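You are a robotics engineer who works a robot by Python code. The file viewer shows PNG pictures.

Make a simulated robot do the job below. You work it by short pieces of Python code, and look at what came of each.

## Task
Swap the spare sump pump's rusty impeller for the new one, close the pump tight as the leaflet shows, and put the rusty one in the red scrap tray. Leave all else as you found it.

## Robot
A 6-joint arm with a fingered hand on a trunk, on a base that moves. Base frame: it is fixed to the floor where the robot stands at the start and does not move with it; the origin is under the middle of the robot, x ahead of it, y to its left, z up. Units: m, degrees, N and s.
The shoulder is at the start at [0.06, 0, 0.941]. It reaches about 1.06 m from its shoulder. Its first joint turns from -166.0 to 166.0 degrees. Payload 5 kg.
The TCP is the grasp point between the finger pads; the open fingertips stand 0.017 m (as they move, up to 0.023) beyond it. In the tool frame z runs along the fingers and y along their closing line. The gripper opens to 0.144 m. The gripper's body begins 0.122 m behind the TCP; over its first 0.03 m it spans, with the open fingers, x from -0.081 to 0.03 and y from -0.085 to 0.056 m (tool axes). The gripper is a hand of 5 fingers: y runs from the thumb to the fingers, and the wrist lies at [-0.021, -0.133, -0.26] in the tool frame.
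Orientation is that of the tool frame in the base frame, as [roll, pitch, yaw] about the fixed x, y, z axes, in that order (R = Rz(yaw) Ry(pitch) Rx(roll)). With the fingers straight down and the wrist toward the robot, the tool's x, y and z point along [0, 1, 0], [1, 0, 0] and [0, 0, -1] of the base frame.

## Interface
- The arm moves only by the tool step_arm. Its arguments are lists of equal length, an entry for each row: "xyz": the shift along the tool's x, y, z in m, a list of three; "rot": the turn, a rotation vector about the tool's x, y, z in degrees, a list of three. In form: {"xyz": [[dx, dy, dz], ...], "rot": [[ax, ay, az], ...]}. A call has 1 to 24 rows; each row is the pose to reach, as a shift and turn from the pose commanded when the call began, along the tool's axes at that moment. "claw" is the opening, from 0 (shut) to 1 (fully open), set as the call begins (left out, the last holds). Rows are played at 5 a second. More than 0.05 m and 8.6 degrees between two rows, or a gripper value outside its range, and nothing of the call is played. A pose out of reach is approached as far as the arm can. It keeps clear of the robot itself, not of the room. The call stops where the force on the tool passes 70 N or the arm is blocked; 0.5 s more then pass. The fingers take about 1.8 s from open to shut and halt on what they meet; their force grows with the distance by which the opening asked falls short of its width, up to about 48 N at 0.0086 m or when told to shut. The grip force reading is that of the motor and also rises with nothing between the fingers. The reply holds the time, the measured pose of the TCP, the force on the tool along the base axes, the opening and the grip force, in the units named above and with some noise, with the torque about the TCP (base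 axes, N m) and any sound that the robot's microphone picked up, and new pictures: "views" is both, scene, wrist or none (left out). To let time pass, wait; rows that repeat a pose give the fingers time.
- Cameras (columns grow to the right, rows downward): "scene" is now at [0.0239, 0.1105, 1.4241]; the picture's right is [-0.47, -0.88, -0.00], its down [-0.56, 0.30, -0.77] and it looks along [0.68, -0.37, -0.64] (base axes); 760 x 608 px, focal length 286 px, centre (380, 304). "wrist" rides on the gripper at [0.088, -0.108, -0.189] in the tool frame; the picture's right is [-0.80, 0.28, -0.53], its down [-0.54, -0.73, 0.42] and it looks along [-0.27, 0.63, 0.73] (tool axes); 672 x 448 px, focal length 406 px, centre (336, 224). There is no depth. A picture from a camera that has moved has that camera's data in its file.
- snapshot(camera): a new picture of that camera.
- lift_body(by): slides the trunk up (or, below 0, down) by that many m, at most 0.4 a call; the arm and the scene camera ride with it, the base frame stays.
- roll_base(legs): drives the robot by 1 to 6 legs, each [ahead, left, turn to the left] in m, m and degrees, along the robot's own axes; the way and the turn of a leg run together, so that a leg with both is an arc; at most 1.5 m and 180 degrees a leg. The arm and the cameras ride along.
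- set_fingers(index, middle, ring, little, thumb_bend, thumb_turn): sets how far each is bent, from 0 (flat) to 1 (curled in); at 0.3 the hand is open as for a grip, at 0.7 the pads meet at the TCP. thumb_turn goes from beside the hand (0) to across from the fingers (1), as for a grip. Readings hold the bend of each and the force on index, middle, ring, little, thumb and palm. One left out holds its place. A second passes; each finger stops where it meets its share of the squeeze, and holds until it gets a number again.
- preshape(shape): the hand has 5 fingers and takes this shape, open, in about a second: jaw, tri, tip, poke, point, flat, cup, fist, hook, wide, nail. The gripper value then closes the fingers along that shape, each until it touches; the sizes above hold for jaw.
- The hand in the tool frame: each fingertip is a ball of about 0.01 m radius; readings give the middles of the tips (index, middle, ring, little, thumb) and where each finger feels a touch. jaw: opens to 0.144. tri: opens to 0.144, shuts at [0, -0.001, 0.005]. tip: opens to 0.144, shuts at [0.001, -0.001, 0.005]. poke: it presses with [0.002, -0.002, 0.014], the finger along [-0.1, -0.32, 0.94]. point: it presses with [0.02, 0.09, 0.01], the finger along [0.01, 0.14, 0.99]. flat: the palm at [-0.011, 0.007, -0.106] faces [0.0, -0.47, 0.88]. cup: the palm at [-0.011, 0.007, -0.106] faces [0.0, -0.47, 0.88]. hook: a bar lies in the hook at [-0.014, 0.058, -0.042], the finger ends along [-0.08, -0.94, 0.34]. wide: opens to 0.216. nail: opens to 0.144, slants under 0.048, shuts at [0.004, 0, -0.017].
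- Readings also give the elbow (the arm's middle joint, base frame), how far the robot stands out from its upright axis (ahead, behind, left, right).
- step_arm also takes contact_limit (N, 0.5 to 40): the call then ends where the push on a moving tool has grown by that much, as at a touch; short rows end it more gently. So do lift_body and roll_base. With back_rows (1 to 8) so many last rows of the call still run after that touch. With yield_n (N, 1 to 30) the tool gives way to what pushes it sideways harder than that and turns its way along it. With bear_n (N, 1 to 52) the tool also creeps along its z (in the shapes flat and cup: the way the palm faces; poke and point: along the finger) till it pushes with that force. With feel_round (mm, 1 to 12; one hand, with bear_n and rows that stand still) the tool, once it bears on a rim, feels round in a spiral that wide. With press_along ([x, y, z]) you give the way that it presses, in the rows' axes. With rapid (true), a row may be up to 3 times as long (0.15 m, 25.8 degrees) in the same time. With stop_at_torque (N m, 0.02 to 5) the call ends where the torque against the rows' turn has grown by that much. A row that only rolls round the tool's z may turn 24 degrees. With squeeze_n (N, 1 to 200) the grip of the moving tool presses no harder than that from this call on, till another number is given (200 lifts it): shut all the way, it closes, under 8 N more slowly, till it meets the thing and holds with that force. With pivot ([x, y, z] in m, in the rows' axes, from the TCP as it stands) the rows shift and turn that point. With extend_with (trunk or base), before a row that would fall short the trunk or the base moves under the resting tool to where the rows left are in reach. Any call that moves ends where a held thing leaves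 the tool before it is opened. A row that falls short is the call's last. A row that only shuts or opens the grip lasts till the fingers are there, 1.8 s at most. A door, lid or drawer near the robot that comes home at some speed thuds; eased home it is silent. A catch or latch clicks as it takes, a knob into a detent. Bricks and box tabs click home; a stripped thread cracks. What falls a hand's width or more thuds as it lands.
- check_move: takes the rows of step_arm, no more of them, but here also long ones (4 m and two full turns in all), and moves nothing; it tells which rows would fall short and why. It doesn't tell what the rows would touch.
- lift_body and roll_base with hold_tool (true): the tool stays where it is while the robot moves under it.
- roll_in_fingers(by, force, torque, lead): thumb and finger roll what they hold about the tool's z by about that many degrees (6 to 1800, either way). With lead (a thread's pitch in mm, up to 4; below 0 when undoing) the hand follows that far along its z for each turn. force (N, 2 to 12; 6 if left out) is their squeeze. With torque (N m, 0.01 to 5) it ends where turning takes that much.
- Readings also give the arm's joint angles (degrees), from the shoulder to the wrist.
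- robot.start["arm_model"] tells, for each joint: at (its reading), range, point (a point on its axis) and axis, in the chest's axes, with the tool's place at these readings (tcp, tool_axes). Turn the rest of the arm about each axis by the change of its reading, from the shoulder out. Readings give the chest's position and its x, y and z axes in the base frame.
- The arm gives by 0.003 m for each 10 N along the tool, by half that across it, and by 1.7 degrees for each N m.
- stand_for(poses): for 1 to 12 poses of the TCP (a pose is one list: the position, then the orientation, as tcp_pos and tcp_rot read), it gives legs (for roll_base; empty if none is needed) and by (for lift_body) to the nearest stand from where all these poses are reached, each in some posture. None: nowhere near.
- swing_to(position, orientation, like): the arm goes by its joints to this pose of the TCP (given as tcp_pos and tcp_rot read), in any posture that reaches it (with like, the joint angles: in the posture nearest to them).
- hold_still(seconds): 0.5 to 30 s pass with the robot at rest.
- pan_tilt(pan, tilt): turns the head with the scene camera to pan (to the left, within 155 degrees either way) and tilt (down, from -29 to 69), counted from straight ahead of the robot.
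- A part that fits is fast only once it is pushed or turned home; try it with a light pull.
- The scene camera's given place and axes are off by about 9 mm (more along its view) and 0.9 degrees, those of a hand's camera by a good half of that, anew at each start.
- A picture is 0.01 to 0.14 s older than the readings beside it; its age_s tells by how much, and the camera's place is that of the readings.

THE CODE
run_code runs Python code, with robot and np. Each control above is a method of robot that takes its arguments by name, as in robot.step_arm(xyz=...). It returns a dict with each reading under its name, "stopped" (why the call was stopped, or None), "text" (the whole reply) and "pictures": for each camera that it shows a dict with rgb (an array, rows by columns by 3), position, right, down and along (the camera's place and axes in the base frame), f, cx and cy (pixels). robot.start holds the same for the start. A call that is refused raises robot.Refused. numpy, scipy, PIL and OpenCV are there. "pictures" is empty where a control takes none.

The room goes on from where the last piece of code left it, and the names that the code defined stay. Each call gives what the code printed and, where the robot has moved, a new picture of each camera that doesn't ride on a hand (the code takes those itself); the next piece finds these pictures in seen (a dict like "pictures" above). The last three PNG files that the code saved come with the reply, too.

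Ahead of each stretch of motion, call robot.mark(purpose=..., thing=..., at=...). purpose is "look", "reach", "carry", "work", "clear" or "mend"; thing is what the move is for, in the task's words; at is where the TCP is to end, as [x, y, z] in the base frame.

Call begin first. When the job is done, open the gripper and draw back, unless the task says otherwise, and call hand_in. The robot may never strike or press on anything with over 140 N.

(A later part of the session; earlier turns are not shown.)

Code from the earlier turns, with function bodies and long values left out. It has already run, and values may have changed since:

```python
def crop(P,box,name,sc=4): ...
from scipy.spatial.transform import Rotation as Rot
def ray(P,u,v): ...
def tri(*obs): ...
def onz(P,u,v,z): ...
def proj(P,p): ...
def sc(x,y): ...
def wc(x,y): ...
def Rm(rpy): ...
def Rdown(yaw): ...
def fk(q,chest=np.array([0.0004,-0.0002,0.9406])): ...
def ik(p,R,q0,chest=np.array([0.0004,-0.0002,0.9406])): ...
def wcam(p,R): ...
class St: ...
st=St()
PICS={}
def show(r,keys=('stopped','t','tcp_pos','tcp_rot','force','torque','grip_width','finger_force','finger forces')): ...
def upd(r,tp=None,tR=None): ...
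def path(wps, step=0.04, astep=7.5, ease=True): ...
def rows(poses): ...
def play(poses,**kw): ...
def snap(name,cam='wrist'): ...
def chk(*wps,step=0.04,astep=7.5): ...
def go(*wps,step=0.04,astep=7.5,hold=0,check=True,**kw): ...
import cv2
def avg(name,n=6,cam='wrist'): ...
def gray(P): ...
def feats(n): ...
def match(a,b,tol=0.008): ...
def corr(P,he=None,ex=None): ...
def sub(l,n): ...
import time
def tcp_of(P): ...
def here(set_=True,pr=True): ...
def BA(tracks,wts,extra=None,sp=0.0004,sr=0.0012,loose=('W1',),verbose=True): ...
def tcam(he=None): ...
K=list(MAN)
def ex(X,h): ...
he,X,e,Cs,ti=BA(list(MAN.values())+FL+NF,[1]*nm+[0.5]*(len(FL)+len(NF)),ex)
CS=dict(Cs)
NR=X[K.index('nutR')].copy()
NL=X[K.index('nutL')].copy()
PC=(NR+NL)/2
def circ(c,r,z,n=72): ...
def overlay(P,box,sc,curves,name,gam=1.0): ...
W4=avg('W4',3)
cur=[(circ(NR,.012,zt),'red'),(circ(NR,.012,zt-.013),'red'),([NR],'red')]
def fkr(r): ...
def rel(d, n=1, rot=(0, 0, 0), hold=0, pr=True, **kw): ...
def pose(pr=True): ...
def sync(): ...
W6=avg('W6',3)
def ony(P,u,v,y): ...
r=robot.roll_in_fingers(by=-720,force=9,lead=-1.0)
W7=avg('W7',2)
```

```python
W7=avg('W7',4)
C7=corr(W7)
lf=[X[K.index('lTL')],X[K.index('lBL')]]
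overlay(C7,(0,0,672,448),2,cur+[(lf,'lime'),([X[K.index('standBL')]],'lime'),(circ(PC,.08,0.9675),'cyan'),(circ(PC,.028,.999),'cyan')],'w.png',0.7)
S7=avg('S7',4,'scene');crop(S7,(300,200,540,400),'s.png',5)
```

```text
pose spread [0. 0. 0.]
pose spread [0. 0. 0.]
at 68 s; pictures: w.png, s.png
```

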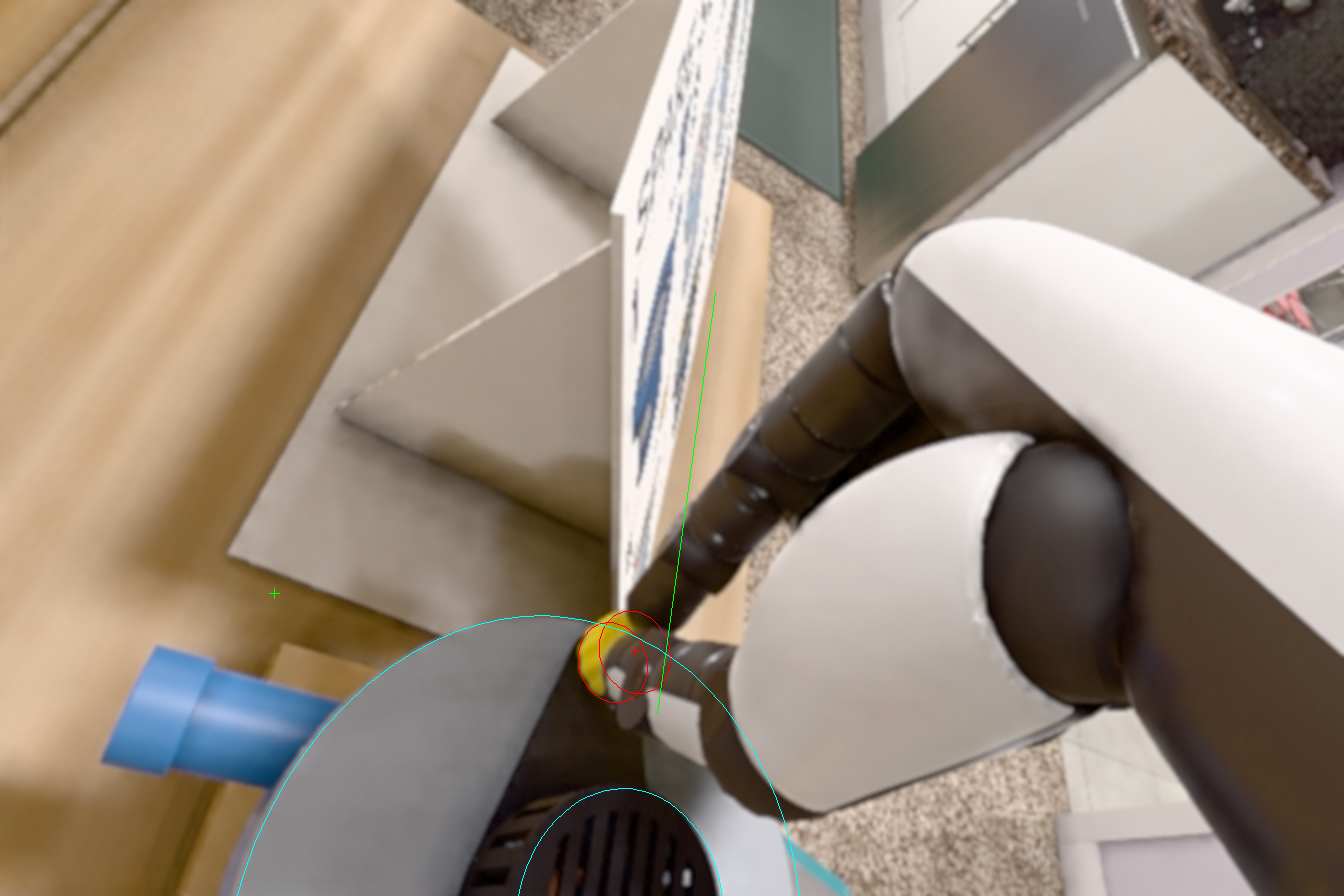

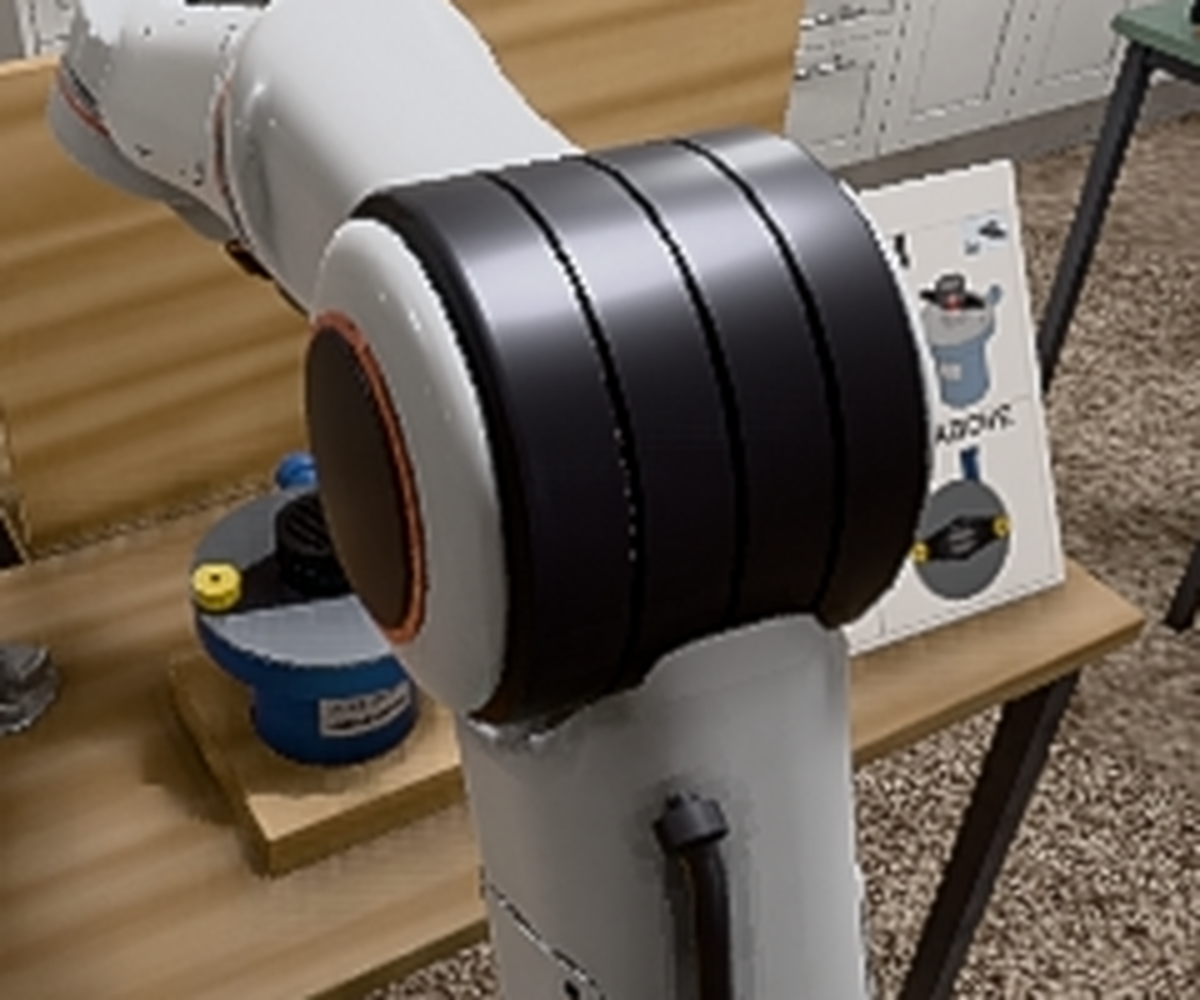

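```python
print('stand corner now',onz(C7,229/2,553/2,0.8202),'was',X[K.index('standBL')])
print('top corner now',onz(C7,622/2,213/2,1.084),'was',X[K.index('lTL')])
print('far corner now',onz(C7,512/2,48/2,0.8202))
print('rib feet now',onz(C7,340/2,415/2,0.821),onz(C7,494/2,121/2,0.821),'were',onz(CS['W3'],176/2,568/2,0.821),onz(CS['W3'],42/2,124/2,0.821))
for dz in (0.08,0.16,0.23):
  for p in (NR,NL):
    q0=[12.1,37,0,63,-77.5,141,86];o=[]
    for yaw in (-65,-80,-95,-110,-125,-140,-160,-180):
        q0,e=ik(np.array([p[0],p[1],.99]),Rdown(yaw),q0,np.array([0,0,.9406+dz]));o.append((yaw,q0[[1,3,4,5,6]].round(0).tolist(),round(e,3)))
    print(dz,p[1].round(2),o)
```

```text
stand corner now [ 0.6981 -0.2688  0.8202] was [ 0.6758 -0.257   0.8202]
top corner now [ 0.6574 -0.2626  1.084 ] was [ 0.634  -0.2544  1.0841]
far corner now [ 0.6532 -0.6844  0.8202]
rib feet now [ 0.6761 -0.3494  0.821 ] [ 0.6497 -0.6015  0.821 ] were [ 0.6602 -0.3385  0.821 ] [ 0.6454 -0.5917  0.821 ]
0.08 -0.21 [(-65, [37.0, 62.0, -78.0, 142.0, 85.0], np.float64(0.0)), (-80, [42.0, 54.0, -87.0, 160.0, 82.0], np.float64(0.0)), (-95, [43.0, 54.0, -83.0, 164.0, 92.0], np.float64(0.012)), (-110, [43.0, 53.0, -74.0, 164.0, 106.0], np.float64(0.019)), (-125, [44.0, 52.0, -66.0, 164.0, 120.0], np.float64(0.017)), (-140, [45.0, 49.0, -58.0, 164.0, 134.0], np.float64(0.007)), (-160, [43.0, 53.0, -33.0, 146.0, 166.0], np.float64(0.0)), (-180, [51.0, 38.0, -37.0, 159.0, 172.0], np.float64(0.051))]
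0.08 -0.08 [(-65, [35.0, 66.0, -76.0, 148.0, 93.0], np.float64(0.0)), (-80, [39.0, 60.0, -80.0, 161.0, 94.0], np.float64(0.0)), (-95, [39.0, 59.0, -75.0, 164.0, 105.0], np.float64(0.005)), (-110, [40.0, 57.0, -67.0, 164.0, 118.0], np.float64(0.004)), (-125, [40.0, 58.0, -53.0, 157.0, 138.0], np.float64(0.0)), (-140, [37.0, 62.0, -35.0, 144.0, 161.0], np.float64(0.0)), (-160, [40.0, 58.0, -28.0, 145.0, 172.0], np.float64(0.041)), (-180, [49.0, 42.0, -39.0, 164.0, 172.0], np.float64(0.104))]
0.16 -0.21 [(-65, [40.0, 70.0, -66.0, 126.0, 100.0], np.float64(0.0)), (-80, [44.0, 62.0, -67.0, 137.0, 103.0], np.float64(0.0)), (-95, [47.0, 56.0, -67.0, 147.0, 108.0], np.float64(0.0)), (-110, [50.0, 53.0, -64.0, 153.0, 116.0], np.float64(0.0)), (-125, [50.0, 52.0, -55.0, 151.0, 130.0], np.float64(0.0)), (-140, [49.0, 54.0, -41.0, 144.0, 149.0], np.float64(0.0)), (-160, [46.0, 60.0, -24.0, 131.0, 172.0], np.float64(0.006)), (-180, [59.0, 37.0, -34.0, 154.0, 172.0], np.float64(0.072))]
0.16 -0.08 [(-65, [38.0, 73.0, -62.0, 130.0, 109.0], np.float64(0.0)), (-80, [41.0, 68.0, -60.0, 138.0, 115.0], np.float64(0.0)), (-95, [43.0, 64.0, -56.0, 142.0, 124.0], np.float64(0.0)), (-110, [43.0, 64.0, -48.0, 141.0, 137.0], np.float64(0.0)), (-125, [42.0, 65.0, -37.0, 136.0, 152.0], np.float64(0.0)), (-140, [40.0, 69.0, -24.0, 127.0, 169.0], np.float64(0.0)), (-160, [43.0, 65.0, -20.0, 133.0, 172.0], np.float64(0.058)), (-180, [61.0, 33.0, -39.0, 164.0, 172.0], np.float64(0.124))]
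0.23 -0.21 [(-65, [44.0, 73.0, -60.0, 115.0, 109.0], np.float64(0.0)), (-80, [48.0, 66.0, -58.0, 125.0, 114.0], np.float64(0.0)), (-95, [51.0, 61.0, -56.0, 132.0, 120.0], np.float64(0.0)), (-110, [53.0, 57.0, -51.0, 136.0, 129.0], np.float64(0.0)), (-125, [53.0, 57.0, -43.0, 135.0, 141.0], np.float64(0.0)), (-140, [52.0, 59.0, -32.0, 130.0, 157.0], np.float64(0.0)), (-160, [51.0, 61.0, -20.0, 124.0, 172.0], np.float64(0.018)), (-180, [77.0, 16.0, -39.0, 161.0, 172.0], np.float64(0.085))]
0.23 -0.08 [(-65, [42.0, 76.0, -55.0, 118.0, 118.0], np.float64(0.0)), (-80, [45.0, 71.0, -52.0, 125.0, 125.0], np.float64(0.0)), (-95, [46.0, 68.0, -46.0, 128.0, 133.0], np.float64(0.0)), (-110, [47.0, 68.0, -39.0, 128.0, 145.0], np.float64(0.0)), (-125, [46.0, 69.0, -29.0, 123.0, 158.0], np.float64(0.0)), (-140, [44.0, 73.0, -19.0, 117.0, 172.0], np.float64(0.002)), (-160, [46.0, 71.0, -12.0, 120.0, 172.0], np.float64(0.067)), (-180, [35.0, 96.0, 15.0, 98.0, 172.0], np.float64(0.129))]
at 68 s; pictures: none, as the robot has not moved
```

```python
sync()
robot.mark(purpose='mend',thing='right thumb nut',at=[0.5895,-0.2135,1.005])
r=go(([.5895,-.2135,1.008],-22),([.5895,-.2135,1.008],-65),claw=0.29)
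r=robot.lift_body(by=0.12,hold_tool=True);upd(r);show(r);print(r['joint angles'])
sync()
W8=avg('W8',4)
overlay(corr(W8),(220,240,400,420),6,cur+[(circ(PC,.08,0.9675),'cyan')],'w.png',0.7)
overlay(corr(W4),(220,240,400,420),6,cur+[(circ(PC,.08,0.9675),'cyan')],'w2.png',0.7)
```

```text
pose [ 0.5889 -0.2157  1.0013] [-179.66    0.24  -14.7 ] diff mm [0.2 0.9 0.9]
{'stopped': None, 't': 69.7, 'tcp_pos': [0.5904, -0.2134, 1.0089], 'tcp_rot': [179.8, 0.0, -64.9], 'force': [-0.1, -0.8, -0.2], 'torque': [0.02, -0.03, -0.01], 'grip_width': 0.0442, 'finger_force': 0.0, 'finger forces': [0.1, 0.1, 0.1, 0.0, 0.0, 0.0]}
{'stopped': None, 't': 72.1, 'tcp_pos': [0.5904, -0.2126, 1.0077], 'tcp_rot': [179.8, 0.2, -64.9], 'force': [0.2, -0.1, -0.4], 'torque': [-0.03, -0.05, -0.02], 'grip_width': 0.0442, 'finger_force': 0.0, 'finger forces': [0.0, 0.0, 0.0, 0.0, 0.0, 0.1]}
[12.1, 40.6, 0.0, 71.1, -64.0, 122.6, 102.8]
pose [ 0.5894 -0.2128  1.0074] [179.77   0.15 -64.85] diff mm [2.  0.5 0.5]
pose spread [0. 0. 0.]
at 72 s; pictures: scene, w.png, w2.png
```

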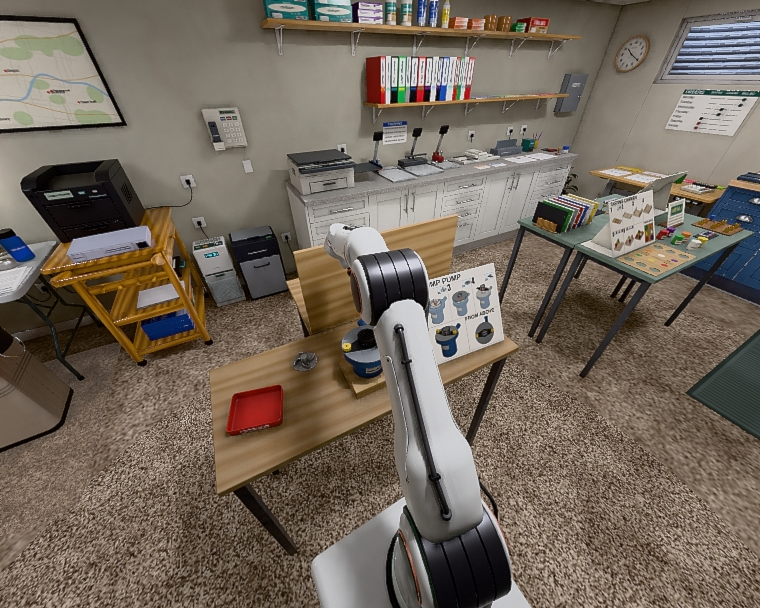

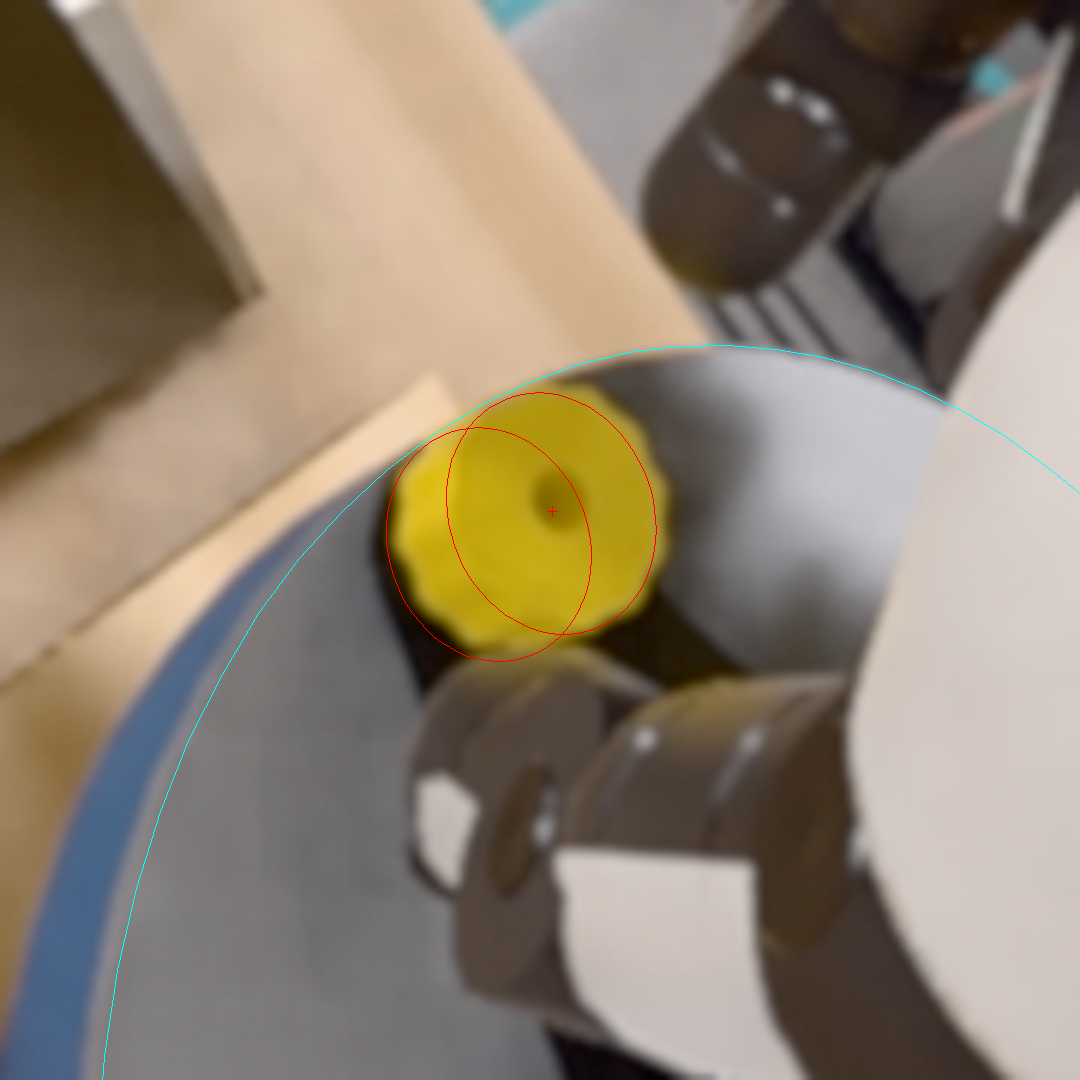

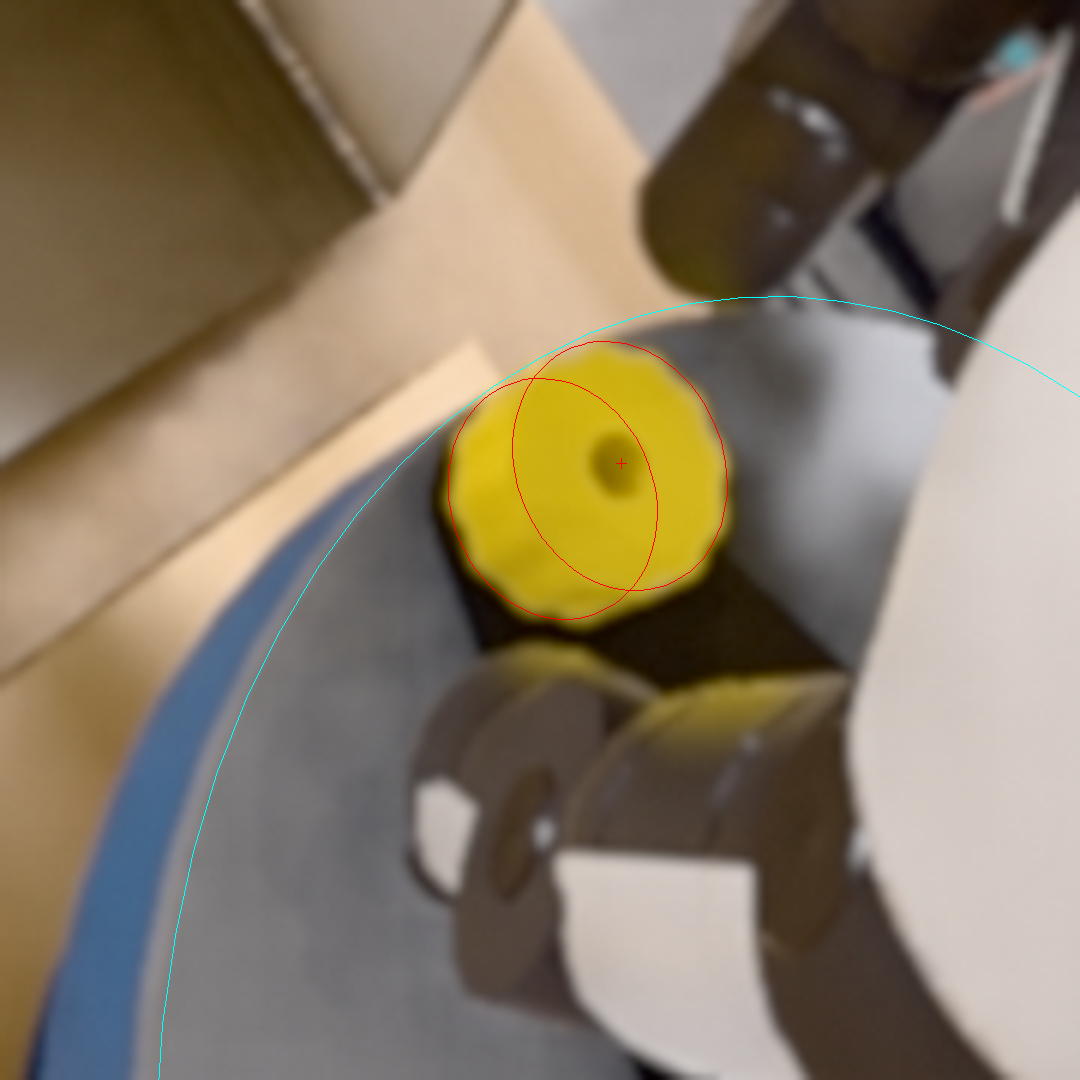

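```python
OFF=np.array([-0.0005,0.0008,0.0])
def nutpose(c,z,yaw):
    R=Rdown(yaw);p=np.array([c[0],c[1],z])-R@OFF;return p,R
def arc(c,z0,z1,y0,y1,step=19):
    n=int(np.ceil(abs(y1-y0)/step));return [nutpose(c,z0+(z1-z0)*k/n,y0+(y1-y0)*k/n) for k in range(1,n+1)]
def spin(z0,z1,y0,y1,step=19,hold=0,**kw):
    # pure turn about the tool's z, with a small shift along it
    n=int(np.ceil(abs(y1-y0)/step))
    xyz=[[0,0,-(z1-z0)*k/n] for k in range(1,n+1)];rot=[[0,0,-(y1-y0)*k/n] for k in range(1,n+1)]
    xyz+=[xyz[-1]]*hold;rot+=[rot[-1]]*hold
    r=robot.step_arm(xyz=xyz,rot=rot,**kw)
    upd(r,st.p+st.R@xyz[-1],st.R@Rot.from_rotvec(rot[-1],degrees=True).as_matrix());return r
def grip(claw,n=1,**kw):
    r=robot.step_arm(xyz=[[0,0,0]]*n,rot=[[0,0,0]]*n,claw=claw,**kw);upd(r,st.p,st.R);return r
def brief(r,tag=''):
    print(tag,'t',r['t'],r['stopped'],r['tcp_pos'],r['tcp_rot'],'F',r.get('mean force',r['force']),'T',r['torque'],'w',r['grip_width'],'ff',r['finger forces'][0],r['finger forces'][4],r.get('touch'),[l for l in r['text'].split('\n') if 'sound' in l or 'heard' in l or 'reach' in l])
CR=np.array([0.5893,-0.2135])
robot.mark(purpose='reach',thing='right thumb nut',at=[0.5893,-0.2135,0.9865])
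r=go(([*CR,0.998],-92),([*CR,0.9865],-95),step=0.006,claw=0.25);pose()
W9=avg('W9',2)
overlay(corr(W9),(0,0,672,448),2,cur,'w.png',0.7)
robot.mark(purpose='work',thing='right thumb nut',at=[0.5893,-0.2135,0.988])
r=grip(0,2,squeeze_n=10);brief(r,'grip')
```

```text
{'stopped': None, 't': 73.7, 'tcp_pos': [0.5893, -0.2141, 0.9864], 'tcp_rot': [179.8, -0.2, -95.0], 'force': [0.3, -0.3, 0.4], 'torque': [0.0, 0.02, -0.03], 'grip_width': 0.0365, 'finger_force': 0.2, 'finger forces': [0.0, 0.0, 0.0, 0.0, 0.0, 0.0]}
pose [ 0.5888 -0.2139  0.986 ] [179.83  -0.28 -95.01] diff mm [ 0.9 -0.5  0.8]
pose spread [0. 0. 0.]
grip t 75.6 None [0.5885, -0.2148, 0.9874] [179.7, -0.1, -95.0] F [-1.63, 0.14, -0.02] T [0.02, 0.04, -0.06] w 0.019 ff 10.6 7.5 [[-0.0001, 0.0115, 0.0062], None, None, None, [-0.0008, -0.0136, 0.0041]] []
at 76 s; pictures: scene, w.png
```

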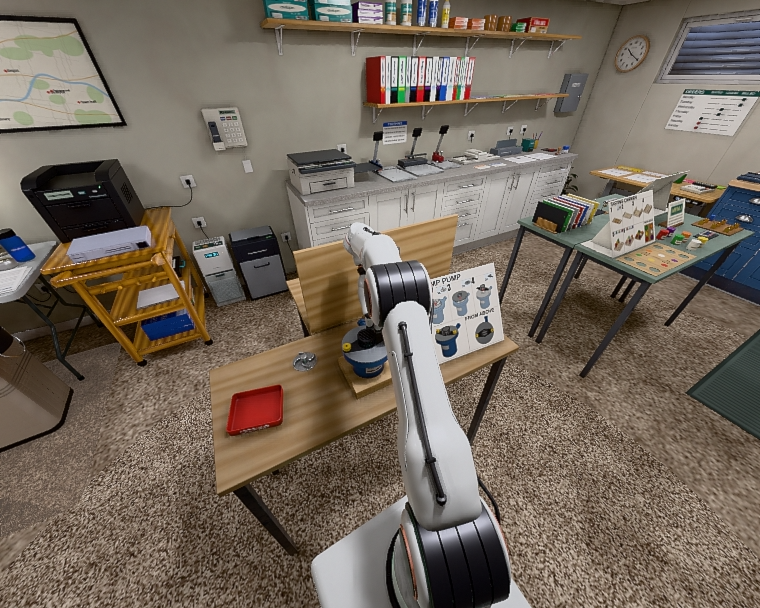

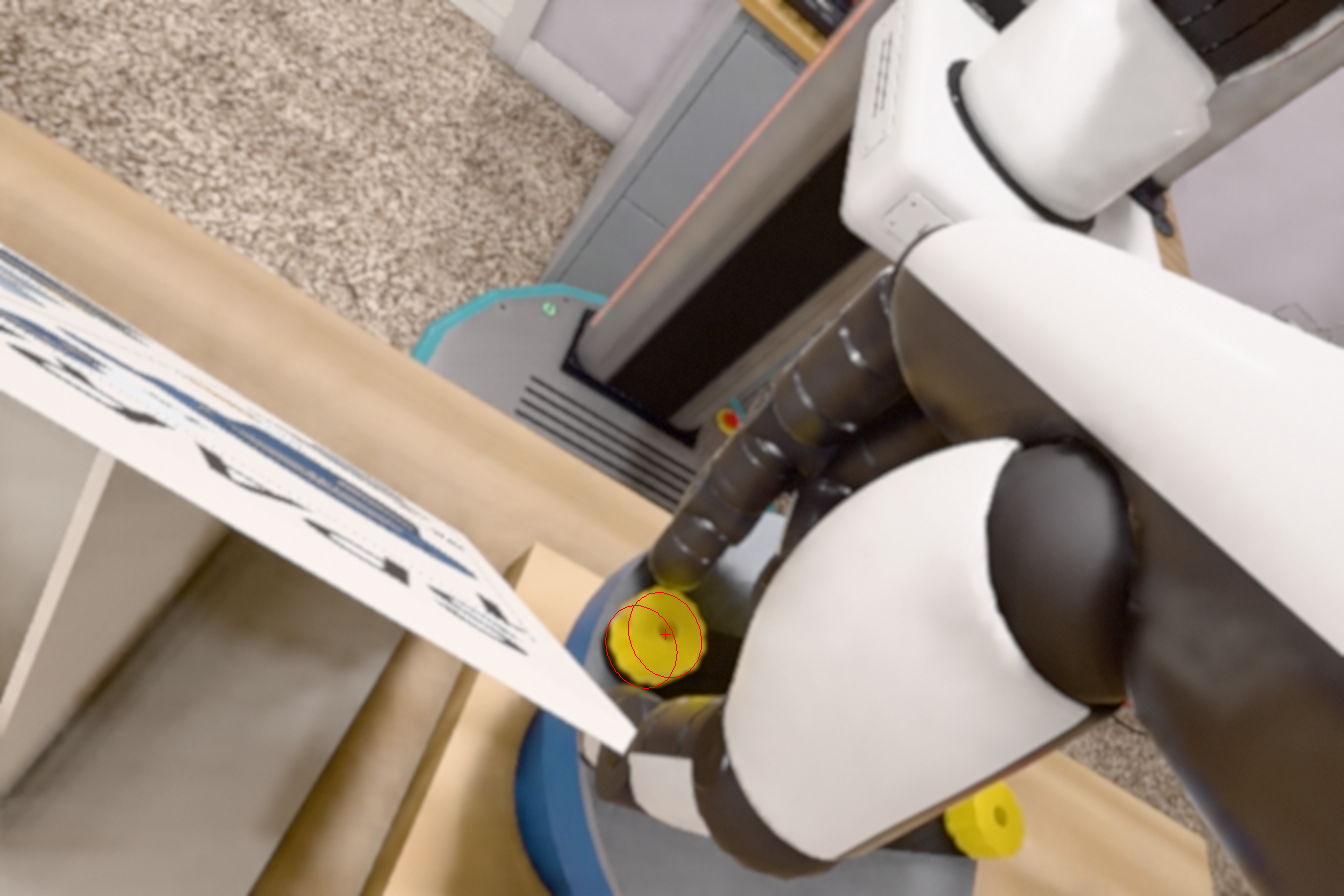

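```python
r=spin(0,0.0015,-95,-40,hold=2);brief(r,'turn')
Wa=avg('Wa',2)
r=grip(0.23);brief(r,'open')
r=spin(0.0015,0.0002,-40,-99,step=20);brief(r,'back')
time.sleep(0.3);Wb=avg('Wb',2);pose()
overlay(corr(Wa),(240,220,420,400),5,cur,'w.png',0.7);overlay(corr(Wb),(240,220,420,400),5,cur,'w2.png',0.7)
```

```text
turn t 76.8 None [0.5904, -0.2147, 0.9875] [180.0, -0.1, -40.4] F [-0.38, -2.66, -2.19] T [-0.03, 0.01, -0.05] w 0.0189 ff 9.7 8.3 [[-0.0007, 0.0118, 0.0063], None, None, None, [-0.0011, -0.0151, 0.0058]] []
pose spread [0. 0. 0.]
open t 78.3 None [0.5898, -0.2137, 0.9896] [179.9, -0.3, -40.4] F [-0.26, -0.64, -1.15] T [-0.01, 0.02, 0.02] w 0.0352 ff 0.0 0.0 None []
back t 79.4 None [0.5903, -0.2141, 0.9886] [179.8, -0.2, -99.4] F [0.3, 0.4, -0.7] T [-0.01, 0.01, 0.01] w 0.0349 ff 0.1 0.0 None []
pose spread [0. 0. 0.]
pose [ 0.59   -0.2141  0.9879] [179.8   -0.22 -99.31] diff mm [0.5 0.1 1.4]
at 79 s; pictures: scene, w.png, w2.png
```

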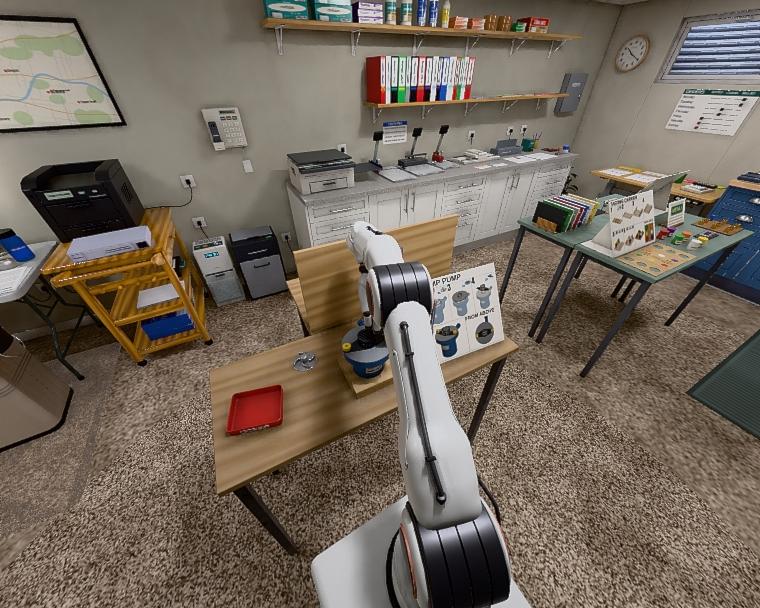

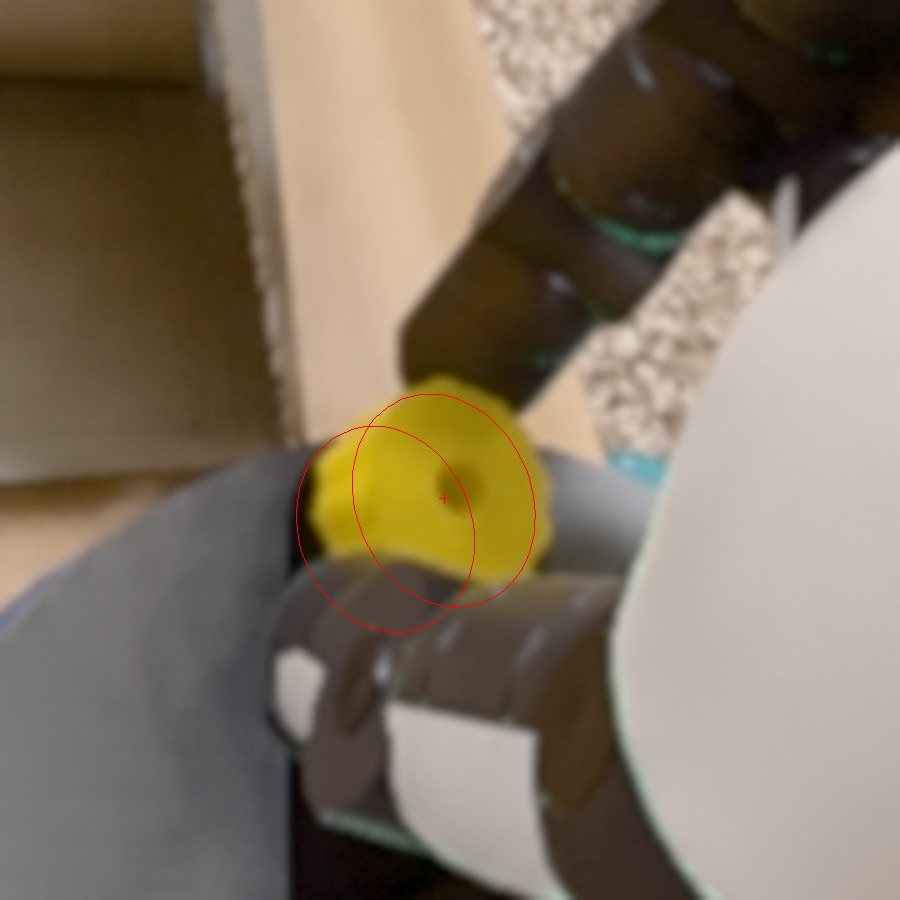

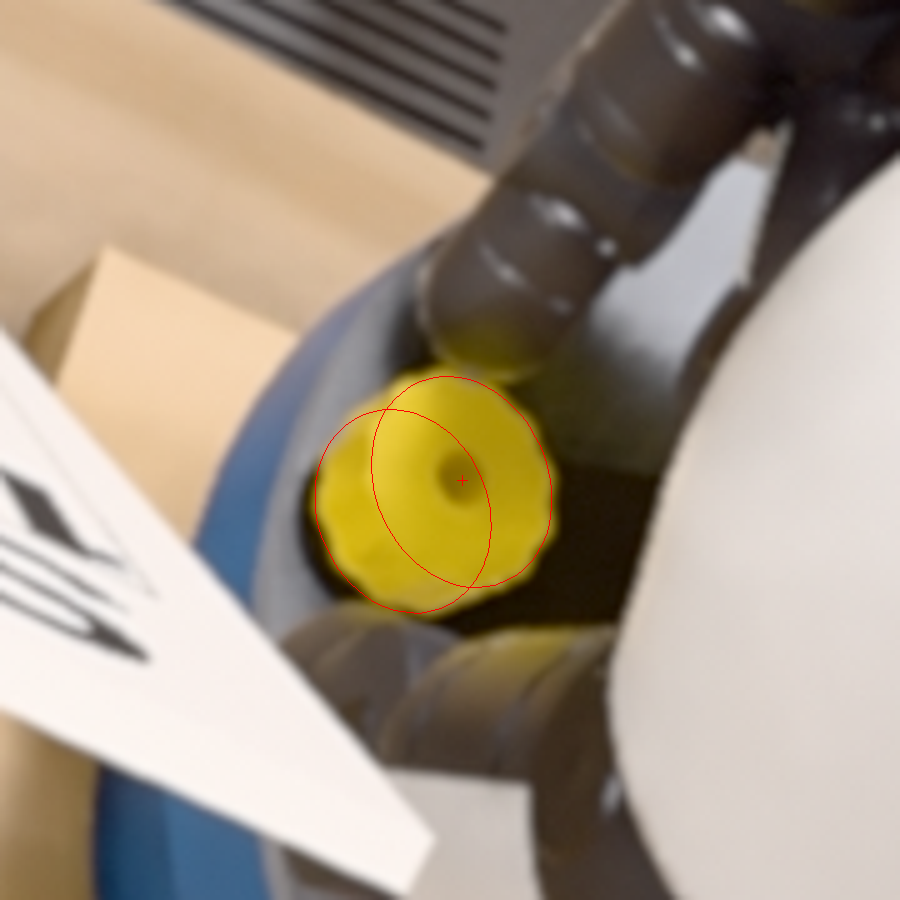

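```python
def hole(P,guess=(333,316),rad=9):
    g=np.asarray(P['rgb'],float);g=g[...,0]+g[...,1]
    g=cv2.GaussianBlur(g,(0,0),0.8)
    bl=cv2.GaussianBlur(g,(0,0),3)-cv2.GaussianBlur(g,(0,0),5.5)
    u0,v0=int(guess[0]),int(guess[1]);w=bl[v0-rad:v0+rad+1,u0-rad:u0+rad+1]
    j,i=np.unravel_index(w.argmin(),w.shape);v,u=v0-rad+j,u0-rad+i
    yy,xx=np.mgrid[v-9:v+10,u-9:u+10];pa=g[v-9:v+10,u-9:u+10]
    for it in range(3):
        rr=np.hypot(xx-u,yy-v);ring=(rr>7.2)&(rr<9)
        A=np.c_[np.ones(ring.sum()),xx[ring],yy[ring]];c=np.linalg.lstsq(A,pa[ring],rcond=None)[0]
        dd=(c[0]+c[1]*xx+c[2]*yy-pa)*(rr<7.2);m=np.clip(dd/(0.5*dd.max()),0,1);m[m<0.3]=0
        u,v=(m*xx).sum()/m.sum(),(m*yy).sum()/m.sum()
    return np.array([u+.5,v+.5])
def nut_in_tool(r,P=None):
    P=P or robot.snapshot(camera='wrist')['pictures']['wrist']
    h=hole(P);t=r.get('touch');yc=(t[0][1]+t[4][1])/2 if t and t[0] and t[4] else 0
    return ony(tcam(),*h,yc),h
print(hole(W6),hole(Wa))
LOG=[]
def undo(n,ya,yb,follow=0.0001,pull=0.002,first_grip=True,step=20):
    for k in range(n):
        r=grip(0,1,squeeze_n=10)
        if r['grip_width']<0.015 or r['stopped']: brief(r,'BAD GRIP');return 'bad'
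        nt,h=nut_in_tool(r);z0=r['tcp_pos'][2]
        r=spin(0,pull,ya,yb,step=step,hold=2);F=r['mean force']
        LOG.append((yb-ya,nt,z0,F));print(len(LOG),'t',r['t'],'nut',(nt*1000).round(1),'top',round(z0-nt[2],4),'F',F,'Tz',r['torque'][2],'w',r['grip_width'],r['stopped'],[l for l in r['text'].split('\n') if 'sound' in l or 'reach' in l])
        if r['stopped'] or 'out of reach' in r['text']: print(r['text']);return 'stop'
        if F[2]>-1.2: return 'maybe'
        r=grip(0.23);r=spin(pull,follow,yb,ya,step=step)
        if r['stopped'] or 'out of reach' in r['text']: print(r['text']);return 'stop'
    return 'more'
print(undo(8,-99,-39))
W=avg('Wc',2);overlay(corr(W),(240,220,420,400),5,cur,'w.png',0.7)
```

```text
[333.0561 314.9732] [331.9127 317.5156]
1 t 82.3 nut [-0.5  0.6  2.9] top 0.9857 F [-0.13, -0.92, -0.91] Tz -0.02 w 0.0197 None []
maybe
pose spread [0. 0. 0.]
at 82 s; pictures: scene, w.png
```

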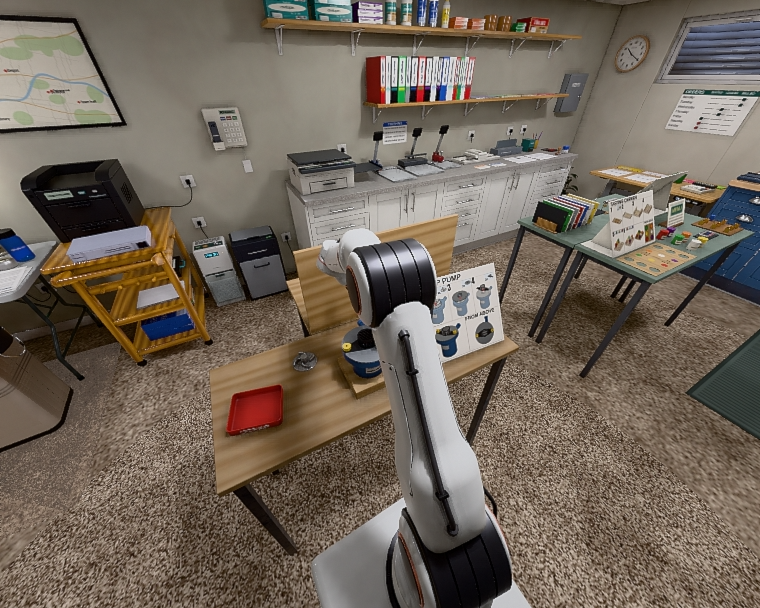

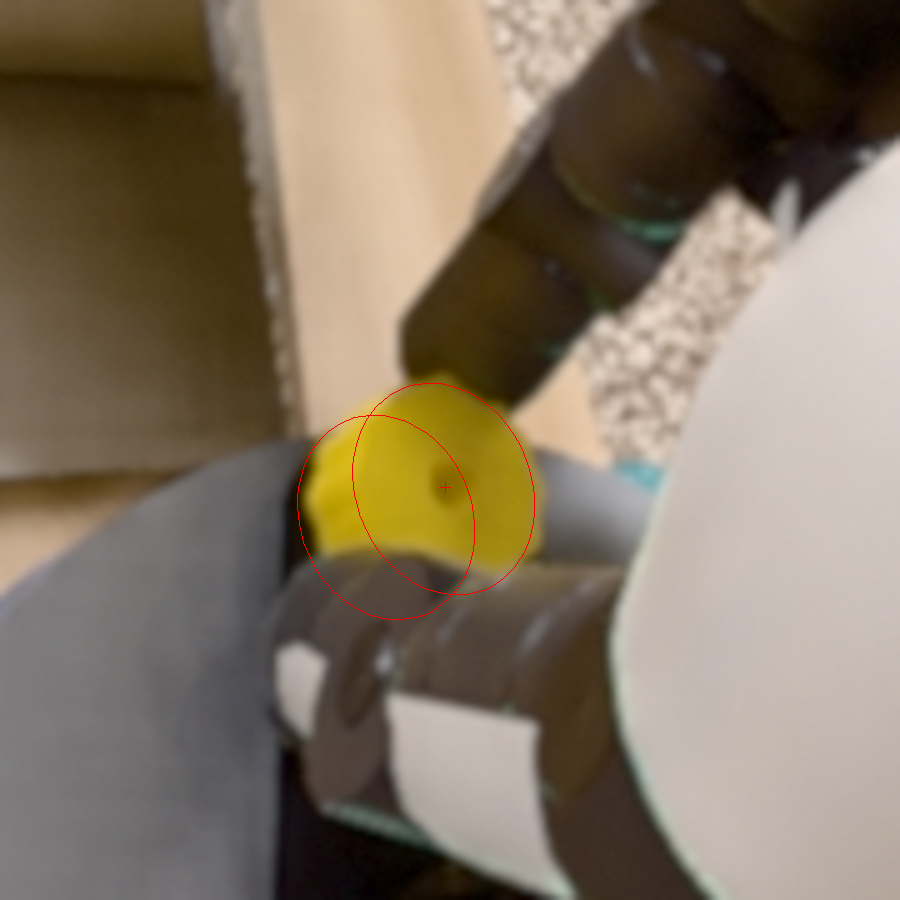

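```python
brief(st.last)
r=grip(0.23);r=spin(0.002,-0.0015,-39,-99,step=20);brief(r)
print(undo(6,-99,-39,follow=0.0))
W=avg('Wd',2);overlay(corr(W),(240,220,420,400),5,cur,'w.png',0.7);pose()
```

```text
t 82.3 None [0.5887, -0.2124, 0.9893] [-179.7, -0.1, -39.3] F [-0.13, -0.92, -0.91] T [-0.04, 0.0, -0.02] w 0.0197 ff 8.0 8.7 [[-0.0001, 0.0112, 0.006], None, None, None, [0.0001, -0.0121, 0.0039]] []
 t 85.4 None [0.591, -0.2158, 0.9868] [179.9, -0.1, -99.6] F [0.5, 0.1, -0.8] T [0.01, 0.01, 0.01] w 0.0321 ff 0.0 0.0 None []
2 t 88.0 nut [-0.8 -0.5 -1.3] top 0.988 F [4.67, -3.17, -0.29] Tz -0.05 w 0.0168 None []
maybe
pose spread [0. 0. 0.]
pose [ 0.591  -0.2153  0.9879] [-179.88   -0.36  -39.01] diff mm [-0.3 -0.5  0.9]
at 88 s; pictures: scene, w.png
```

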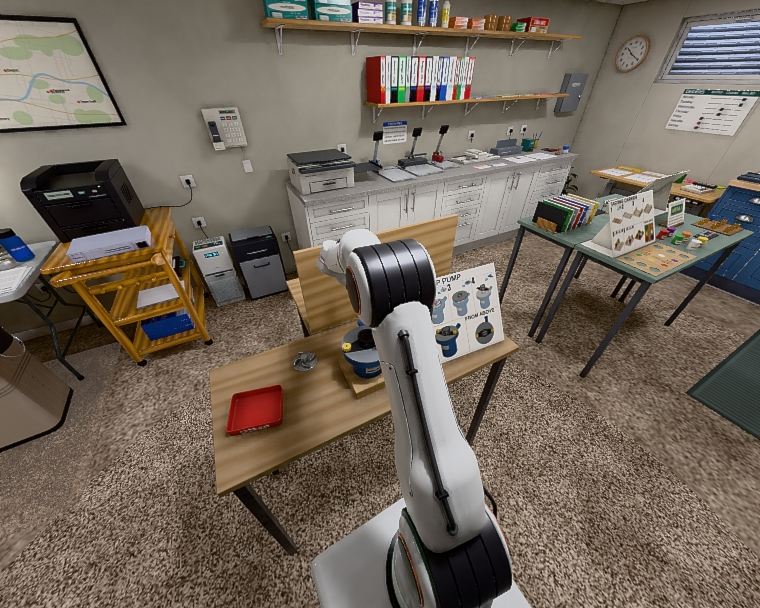

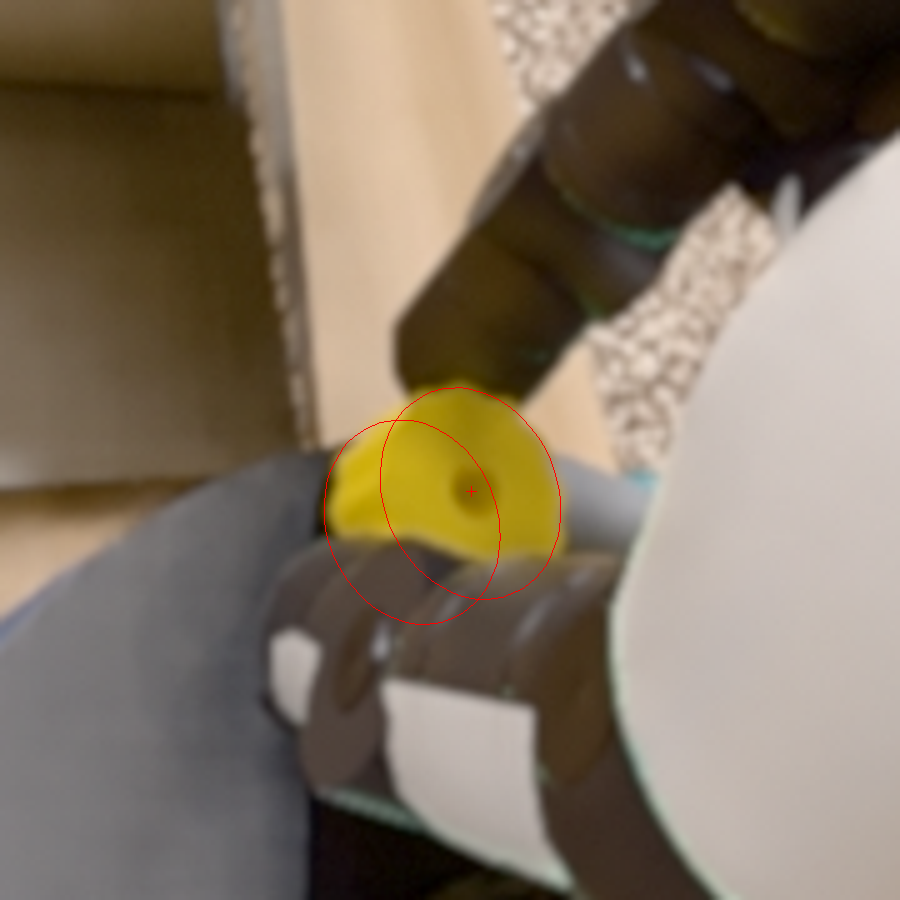

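```python
def cmdpose(pr=True):
    tips=np.array(st.last['fingertips']);key='fingertips at the last pose, as now bent (base frame)'
    A=[];B=[]
    for d in ([0,0,0],[.3003,.0004,-.2002],[.0005,.3007,-.2006]):
        c=robot.check_move(xyz=[d],rot=[[0,0,0]]);A.append(tips+d);B.append(np.array(c[key]))
    A=np.vstack(A);B=np.vstack(B);a,b=A.mean(0),B.mean(0)
    R=Rot.align_vectors(B-b,A-a)[0].as_matrix();p=b-R@a
    if pr: print('cmd',p,Rot.from_matrix(R).as_euler('xyz',degrees=True).round(2),'res',np.abs(A@R.T+p-B).max().round(4))
    return p,R
cmdpose();print(st.p,Rot.from_matrix(st.R).as_euler('xyz',degrees=True));print(st.last['text'])
```

```text
cmd [ 0.5896 -0.2139  0.9889] [-179.88   -0.17  -39.26] res 0.001
[ 0.591  -0.2158  0.9888] [179.8634   0.0366 -39.6001]
t: 88.0
tcp_pos: [0.5908, -0.2156, 0.9883]
tcp_rot: [-179.9, -0.3, -39.0]
force: [4.9, -3.7, 0.5]
mean force: [4.67, -3.17, -0.29]
torque: [0.01, -0.01, -0.05]
grip_width: 0.0168
finger_force: 10.5
shape: tip
bend: [0.64, 1.0, 1.0, 1.0, 0.65, 1.0]
finger forces: [8.5, 0.1, 0.0, 0.0, 9.6, 0.0]
fingertips: [[0.0015, 0.0194, 0.0058], [-0.0117, -0.0029, -0.0832], [-0.0347, -0.0064, -0.0928], [-0.0534, -0.0087, -0.1001], [0.0014, -0.0203, 0.0035]]
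touch: [[0.0008, 0.0122, 0.0064], -, -, -, [0.0, -0.0121, 0.0042]]
joint angles: [9.3, 33.1, 0.0, 86.1, -62.1, 98.9, 100.1]
elbow: [0.2845, -0.0354, 1.4161]
joints allow a turn about the tool's z of: [110.0, -90.0]
trunk travel left (down, up): [-0.55, 0.04]
robot x, y, heading: [-0.0034, 0.0001, -0.0]
stands out: [0.756, 0.319, 0.319, 0.319]
chest position: [0.0023, -0.0, 1.1415]
chest axes: [[1.0, 0.0, -0.0019], [0.0, 1.0, 0.0003], [0.0019, -0.0003, 1.0]]
head pan, tilt: [-28.3, 39.5]
at 88 s; pictures: scene
```

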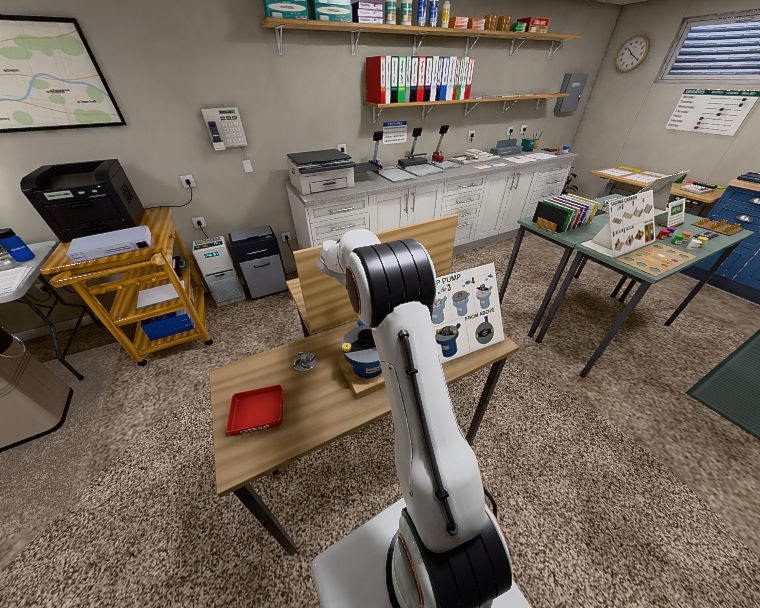

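```python
def upd(r,tp=None,tR=None):
    st.last=r
    if tp is not None and not r['stopped'] and 'out of reach' not in r['text']: st.p,st.R=np.array(tp,float),tR
    else: st.p,st.R=cmdpose(False)
    return r
def sync(): st.p,st.R=cmdpose()
def turn(c,z0,z1,y0,y1,step=12.5,tail=(),**kw):
    # commanded path: turn about the vertical through c; tail: further heights at the last yaw
    n=int(np.ceil(abs(y1-y0)/step))
    xyz=[[0,0,-(z1-z0)*k/n] for k in range(1,n+1)];rot=[[0,0,-(y1-y0)*k/n] for k in range(1,n+1)]
    for z in tail: xyz.append([0,0,-(z-z0)]);rot.append(rot[-1])
    r=robot.step_arm(xyz=xyz,rot=rot,**kw)
    upd(r,st.p+st.R@xyz[-1],st.R@Rot.from_rotvec(rot[-1],degrees=True).as_matrix());return r
def notes(r): return [l for l in r['text'].split('\n') if any(w in l for w in ('sound','reach','heard','click','crack','thud'))]
def undo(n,ya,yb,follow=0.0001,pull=0.004,step=12.5,sq=8,thr=-2.0):
    for k in range(n):
        r=grip(0,1,squeeze_n=sq)
        if r['grip_width']<0.015 or r['stopped']: brief(r,'BAD GRIP');return 'bad'
        nt,h=nut_in_tool(r);z0=r['tcp_pos'][2];p0=r['tcp_pos']
        r=turn(None,0,0.001,ya,yb,step=step,tail=(pull,)*3);F=r['mean force']
        LOG.append((yb-ya,nt,z0,F));print(len(LOG),'t',r['t'],'tcp',p0,'nut',(nt*1000).round(1),'top',round(z0-nt[2],4),'F',F,'Tz',r['torque'][2],'w',r['grip_width'],r['stopped'],notes(r))
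        if r['stopped'] or 'out of reach' in r['text']: print(r['text']);return 'stop'
        if F[2]>thr: return 'maybe'
        r=grip(0.23);r=turn(None,pull,follow,yb,ya,step=max(step,15))
        if r['stopped'] or 'out of reach' in r['text']: print(r['text']);return 'stop'
    return 'more'
sync()
r=grip(0.23);r=turn(None,0.002,0,-39.3,-99,step=15);brief(r)
print(undo(3,-99,-39,follow=0.0))
W=avg('We',2);overlay(corr(W),(240,220,420,400),5,cur,'w.png',0.7);pose()
```

```text
cmd [ 0.5896 -0.2139  0.9889] [-179.88   -0.17  -39.26] res 0.001
 t 91.7 None [0.5898, -0.2143, 0.9858] [-179.8, -0.2, -99.2] F [0.5, 0.2, 0.1] T [0.01, 0.0, -0.01] w 0.034 ff 0.0 0.0 None []
3 t 95.0 tcp [0.5898, -0.2145, 0.9856] nut [ 0.3 -0.5 -0.1] top 0.9857 F [3.07, -2.95, -2.33] Tz -0.05 w 0.0199 None []
4 t 101.4 tcp [0.588, -0.2129, 0.987] nut [ 0.3 -0.8 -0.5] top 0.9875 F [1.92, -4.46, -1.98] Tz 0.02 w 0.0179 None []
maybe
pose spread [0. 0. 0.]
pose [ 0.5905 -0.2148  0.9882] [-179.71   -0.04  -38.65] diff mm [0.8 1.3 2.3]
at 101 s; pictures: scene, w.png
```

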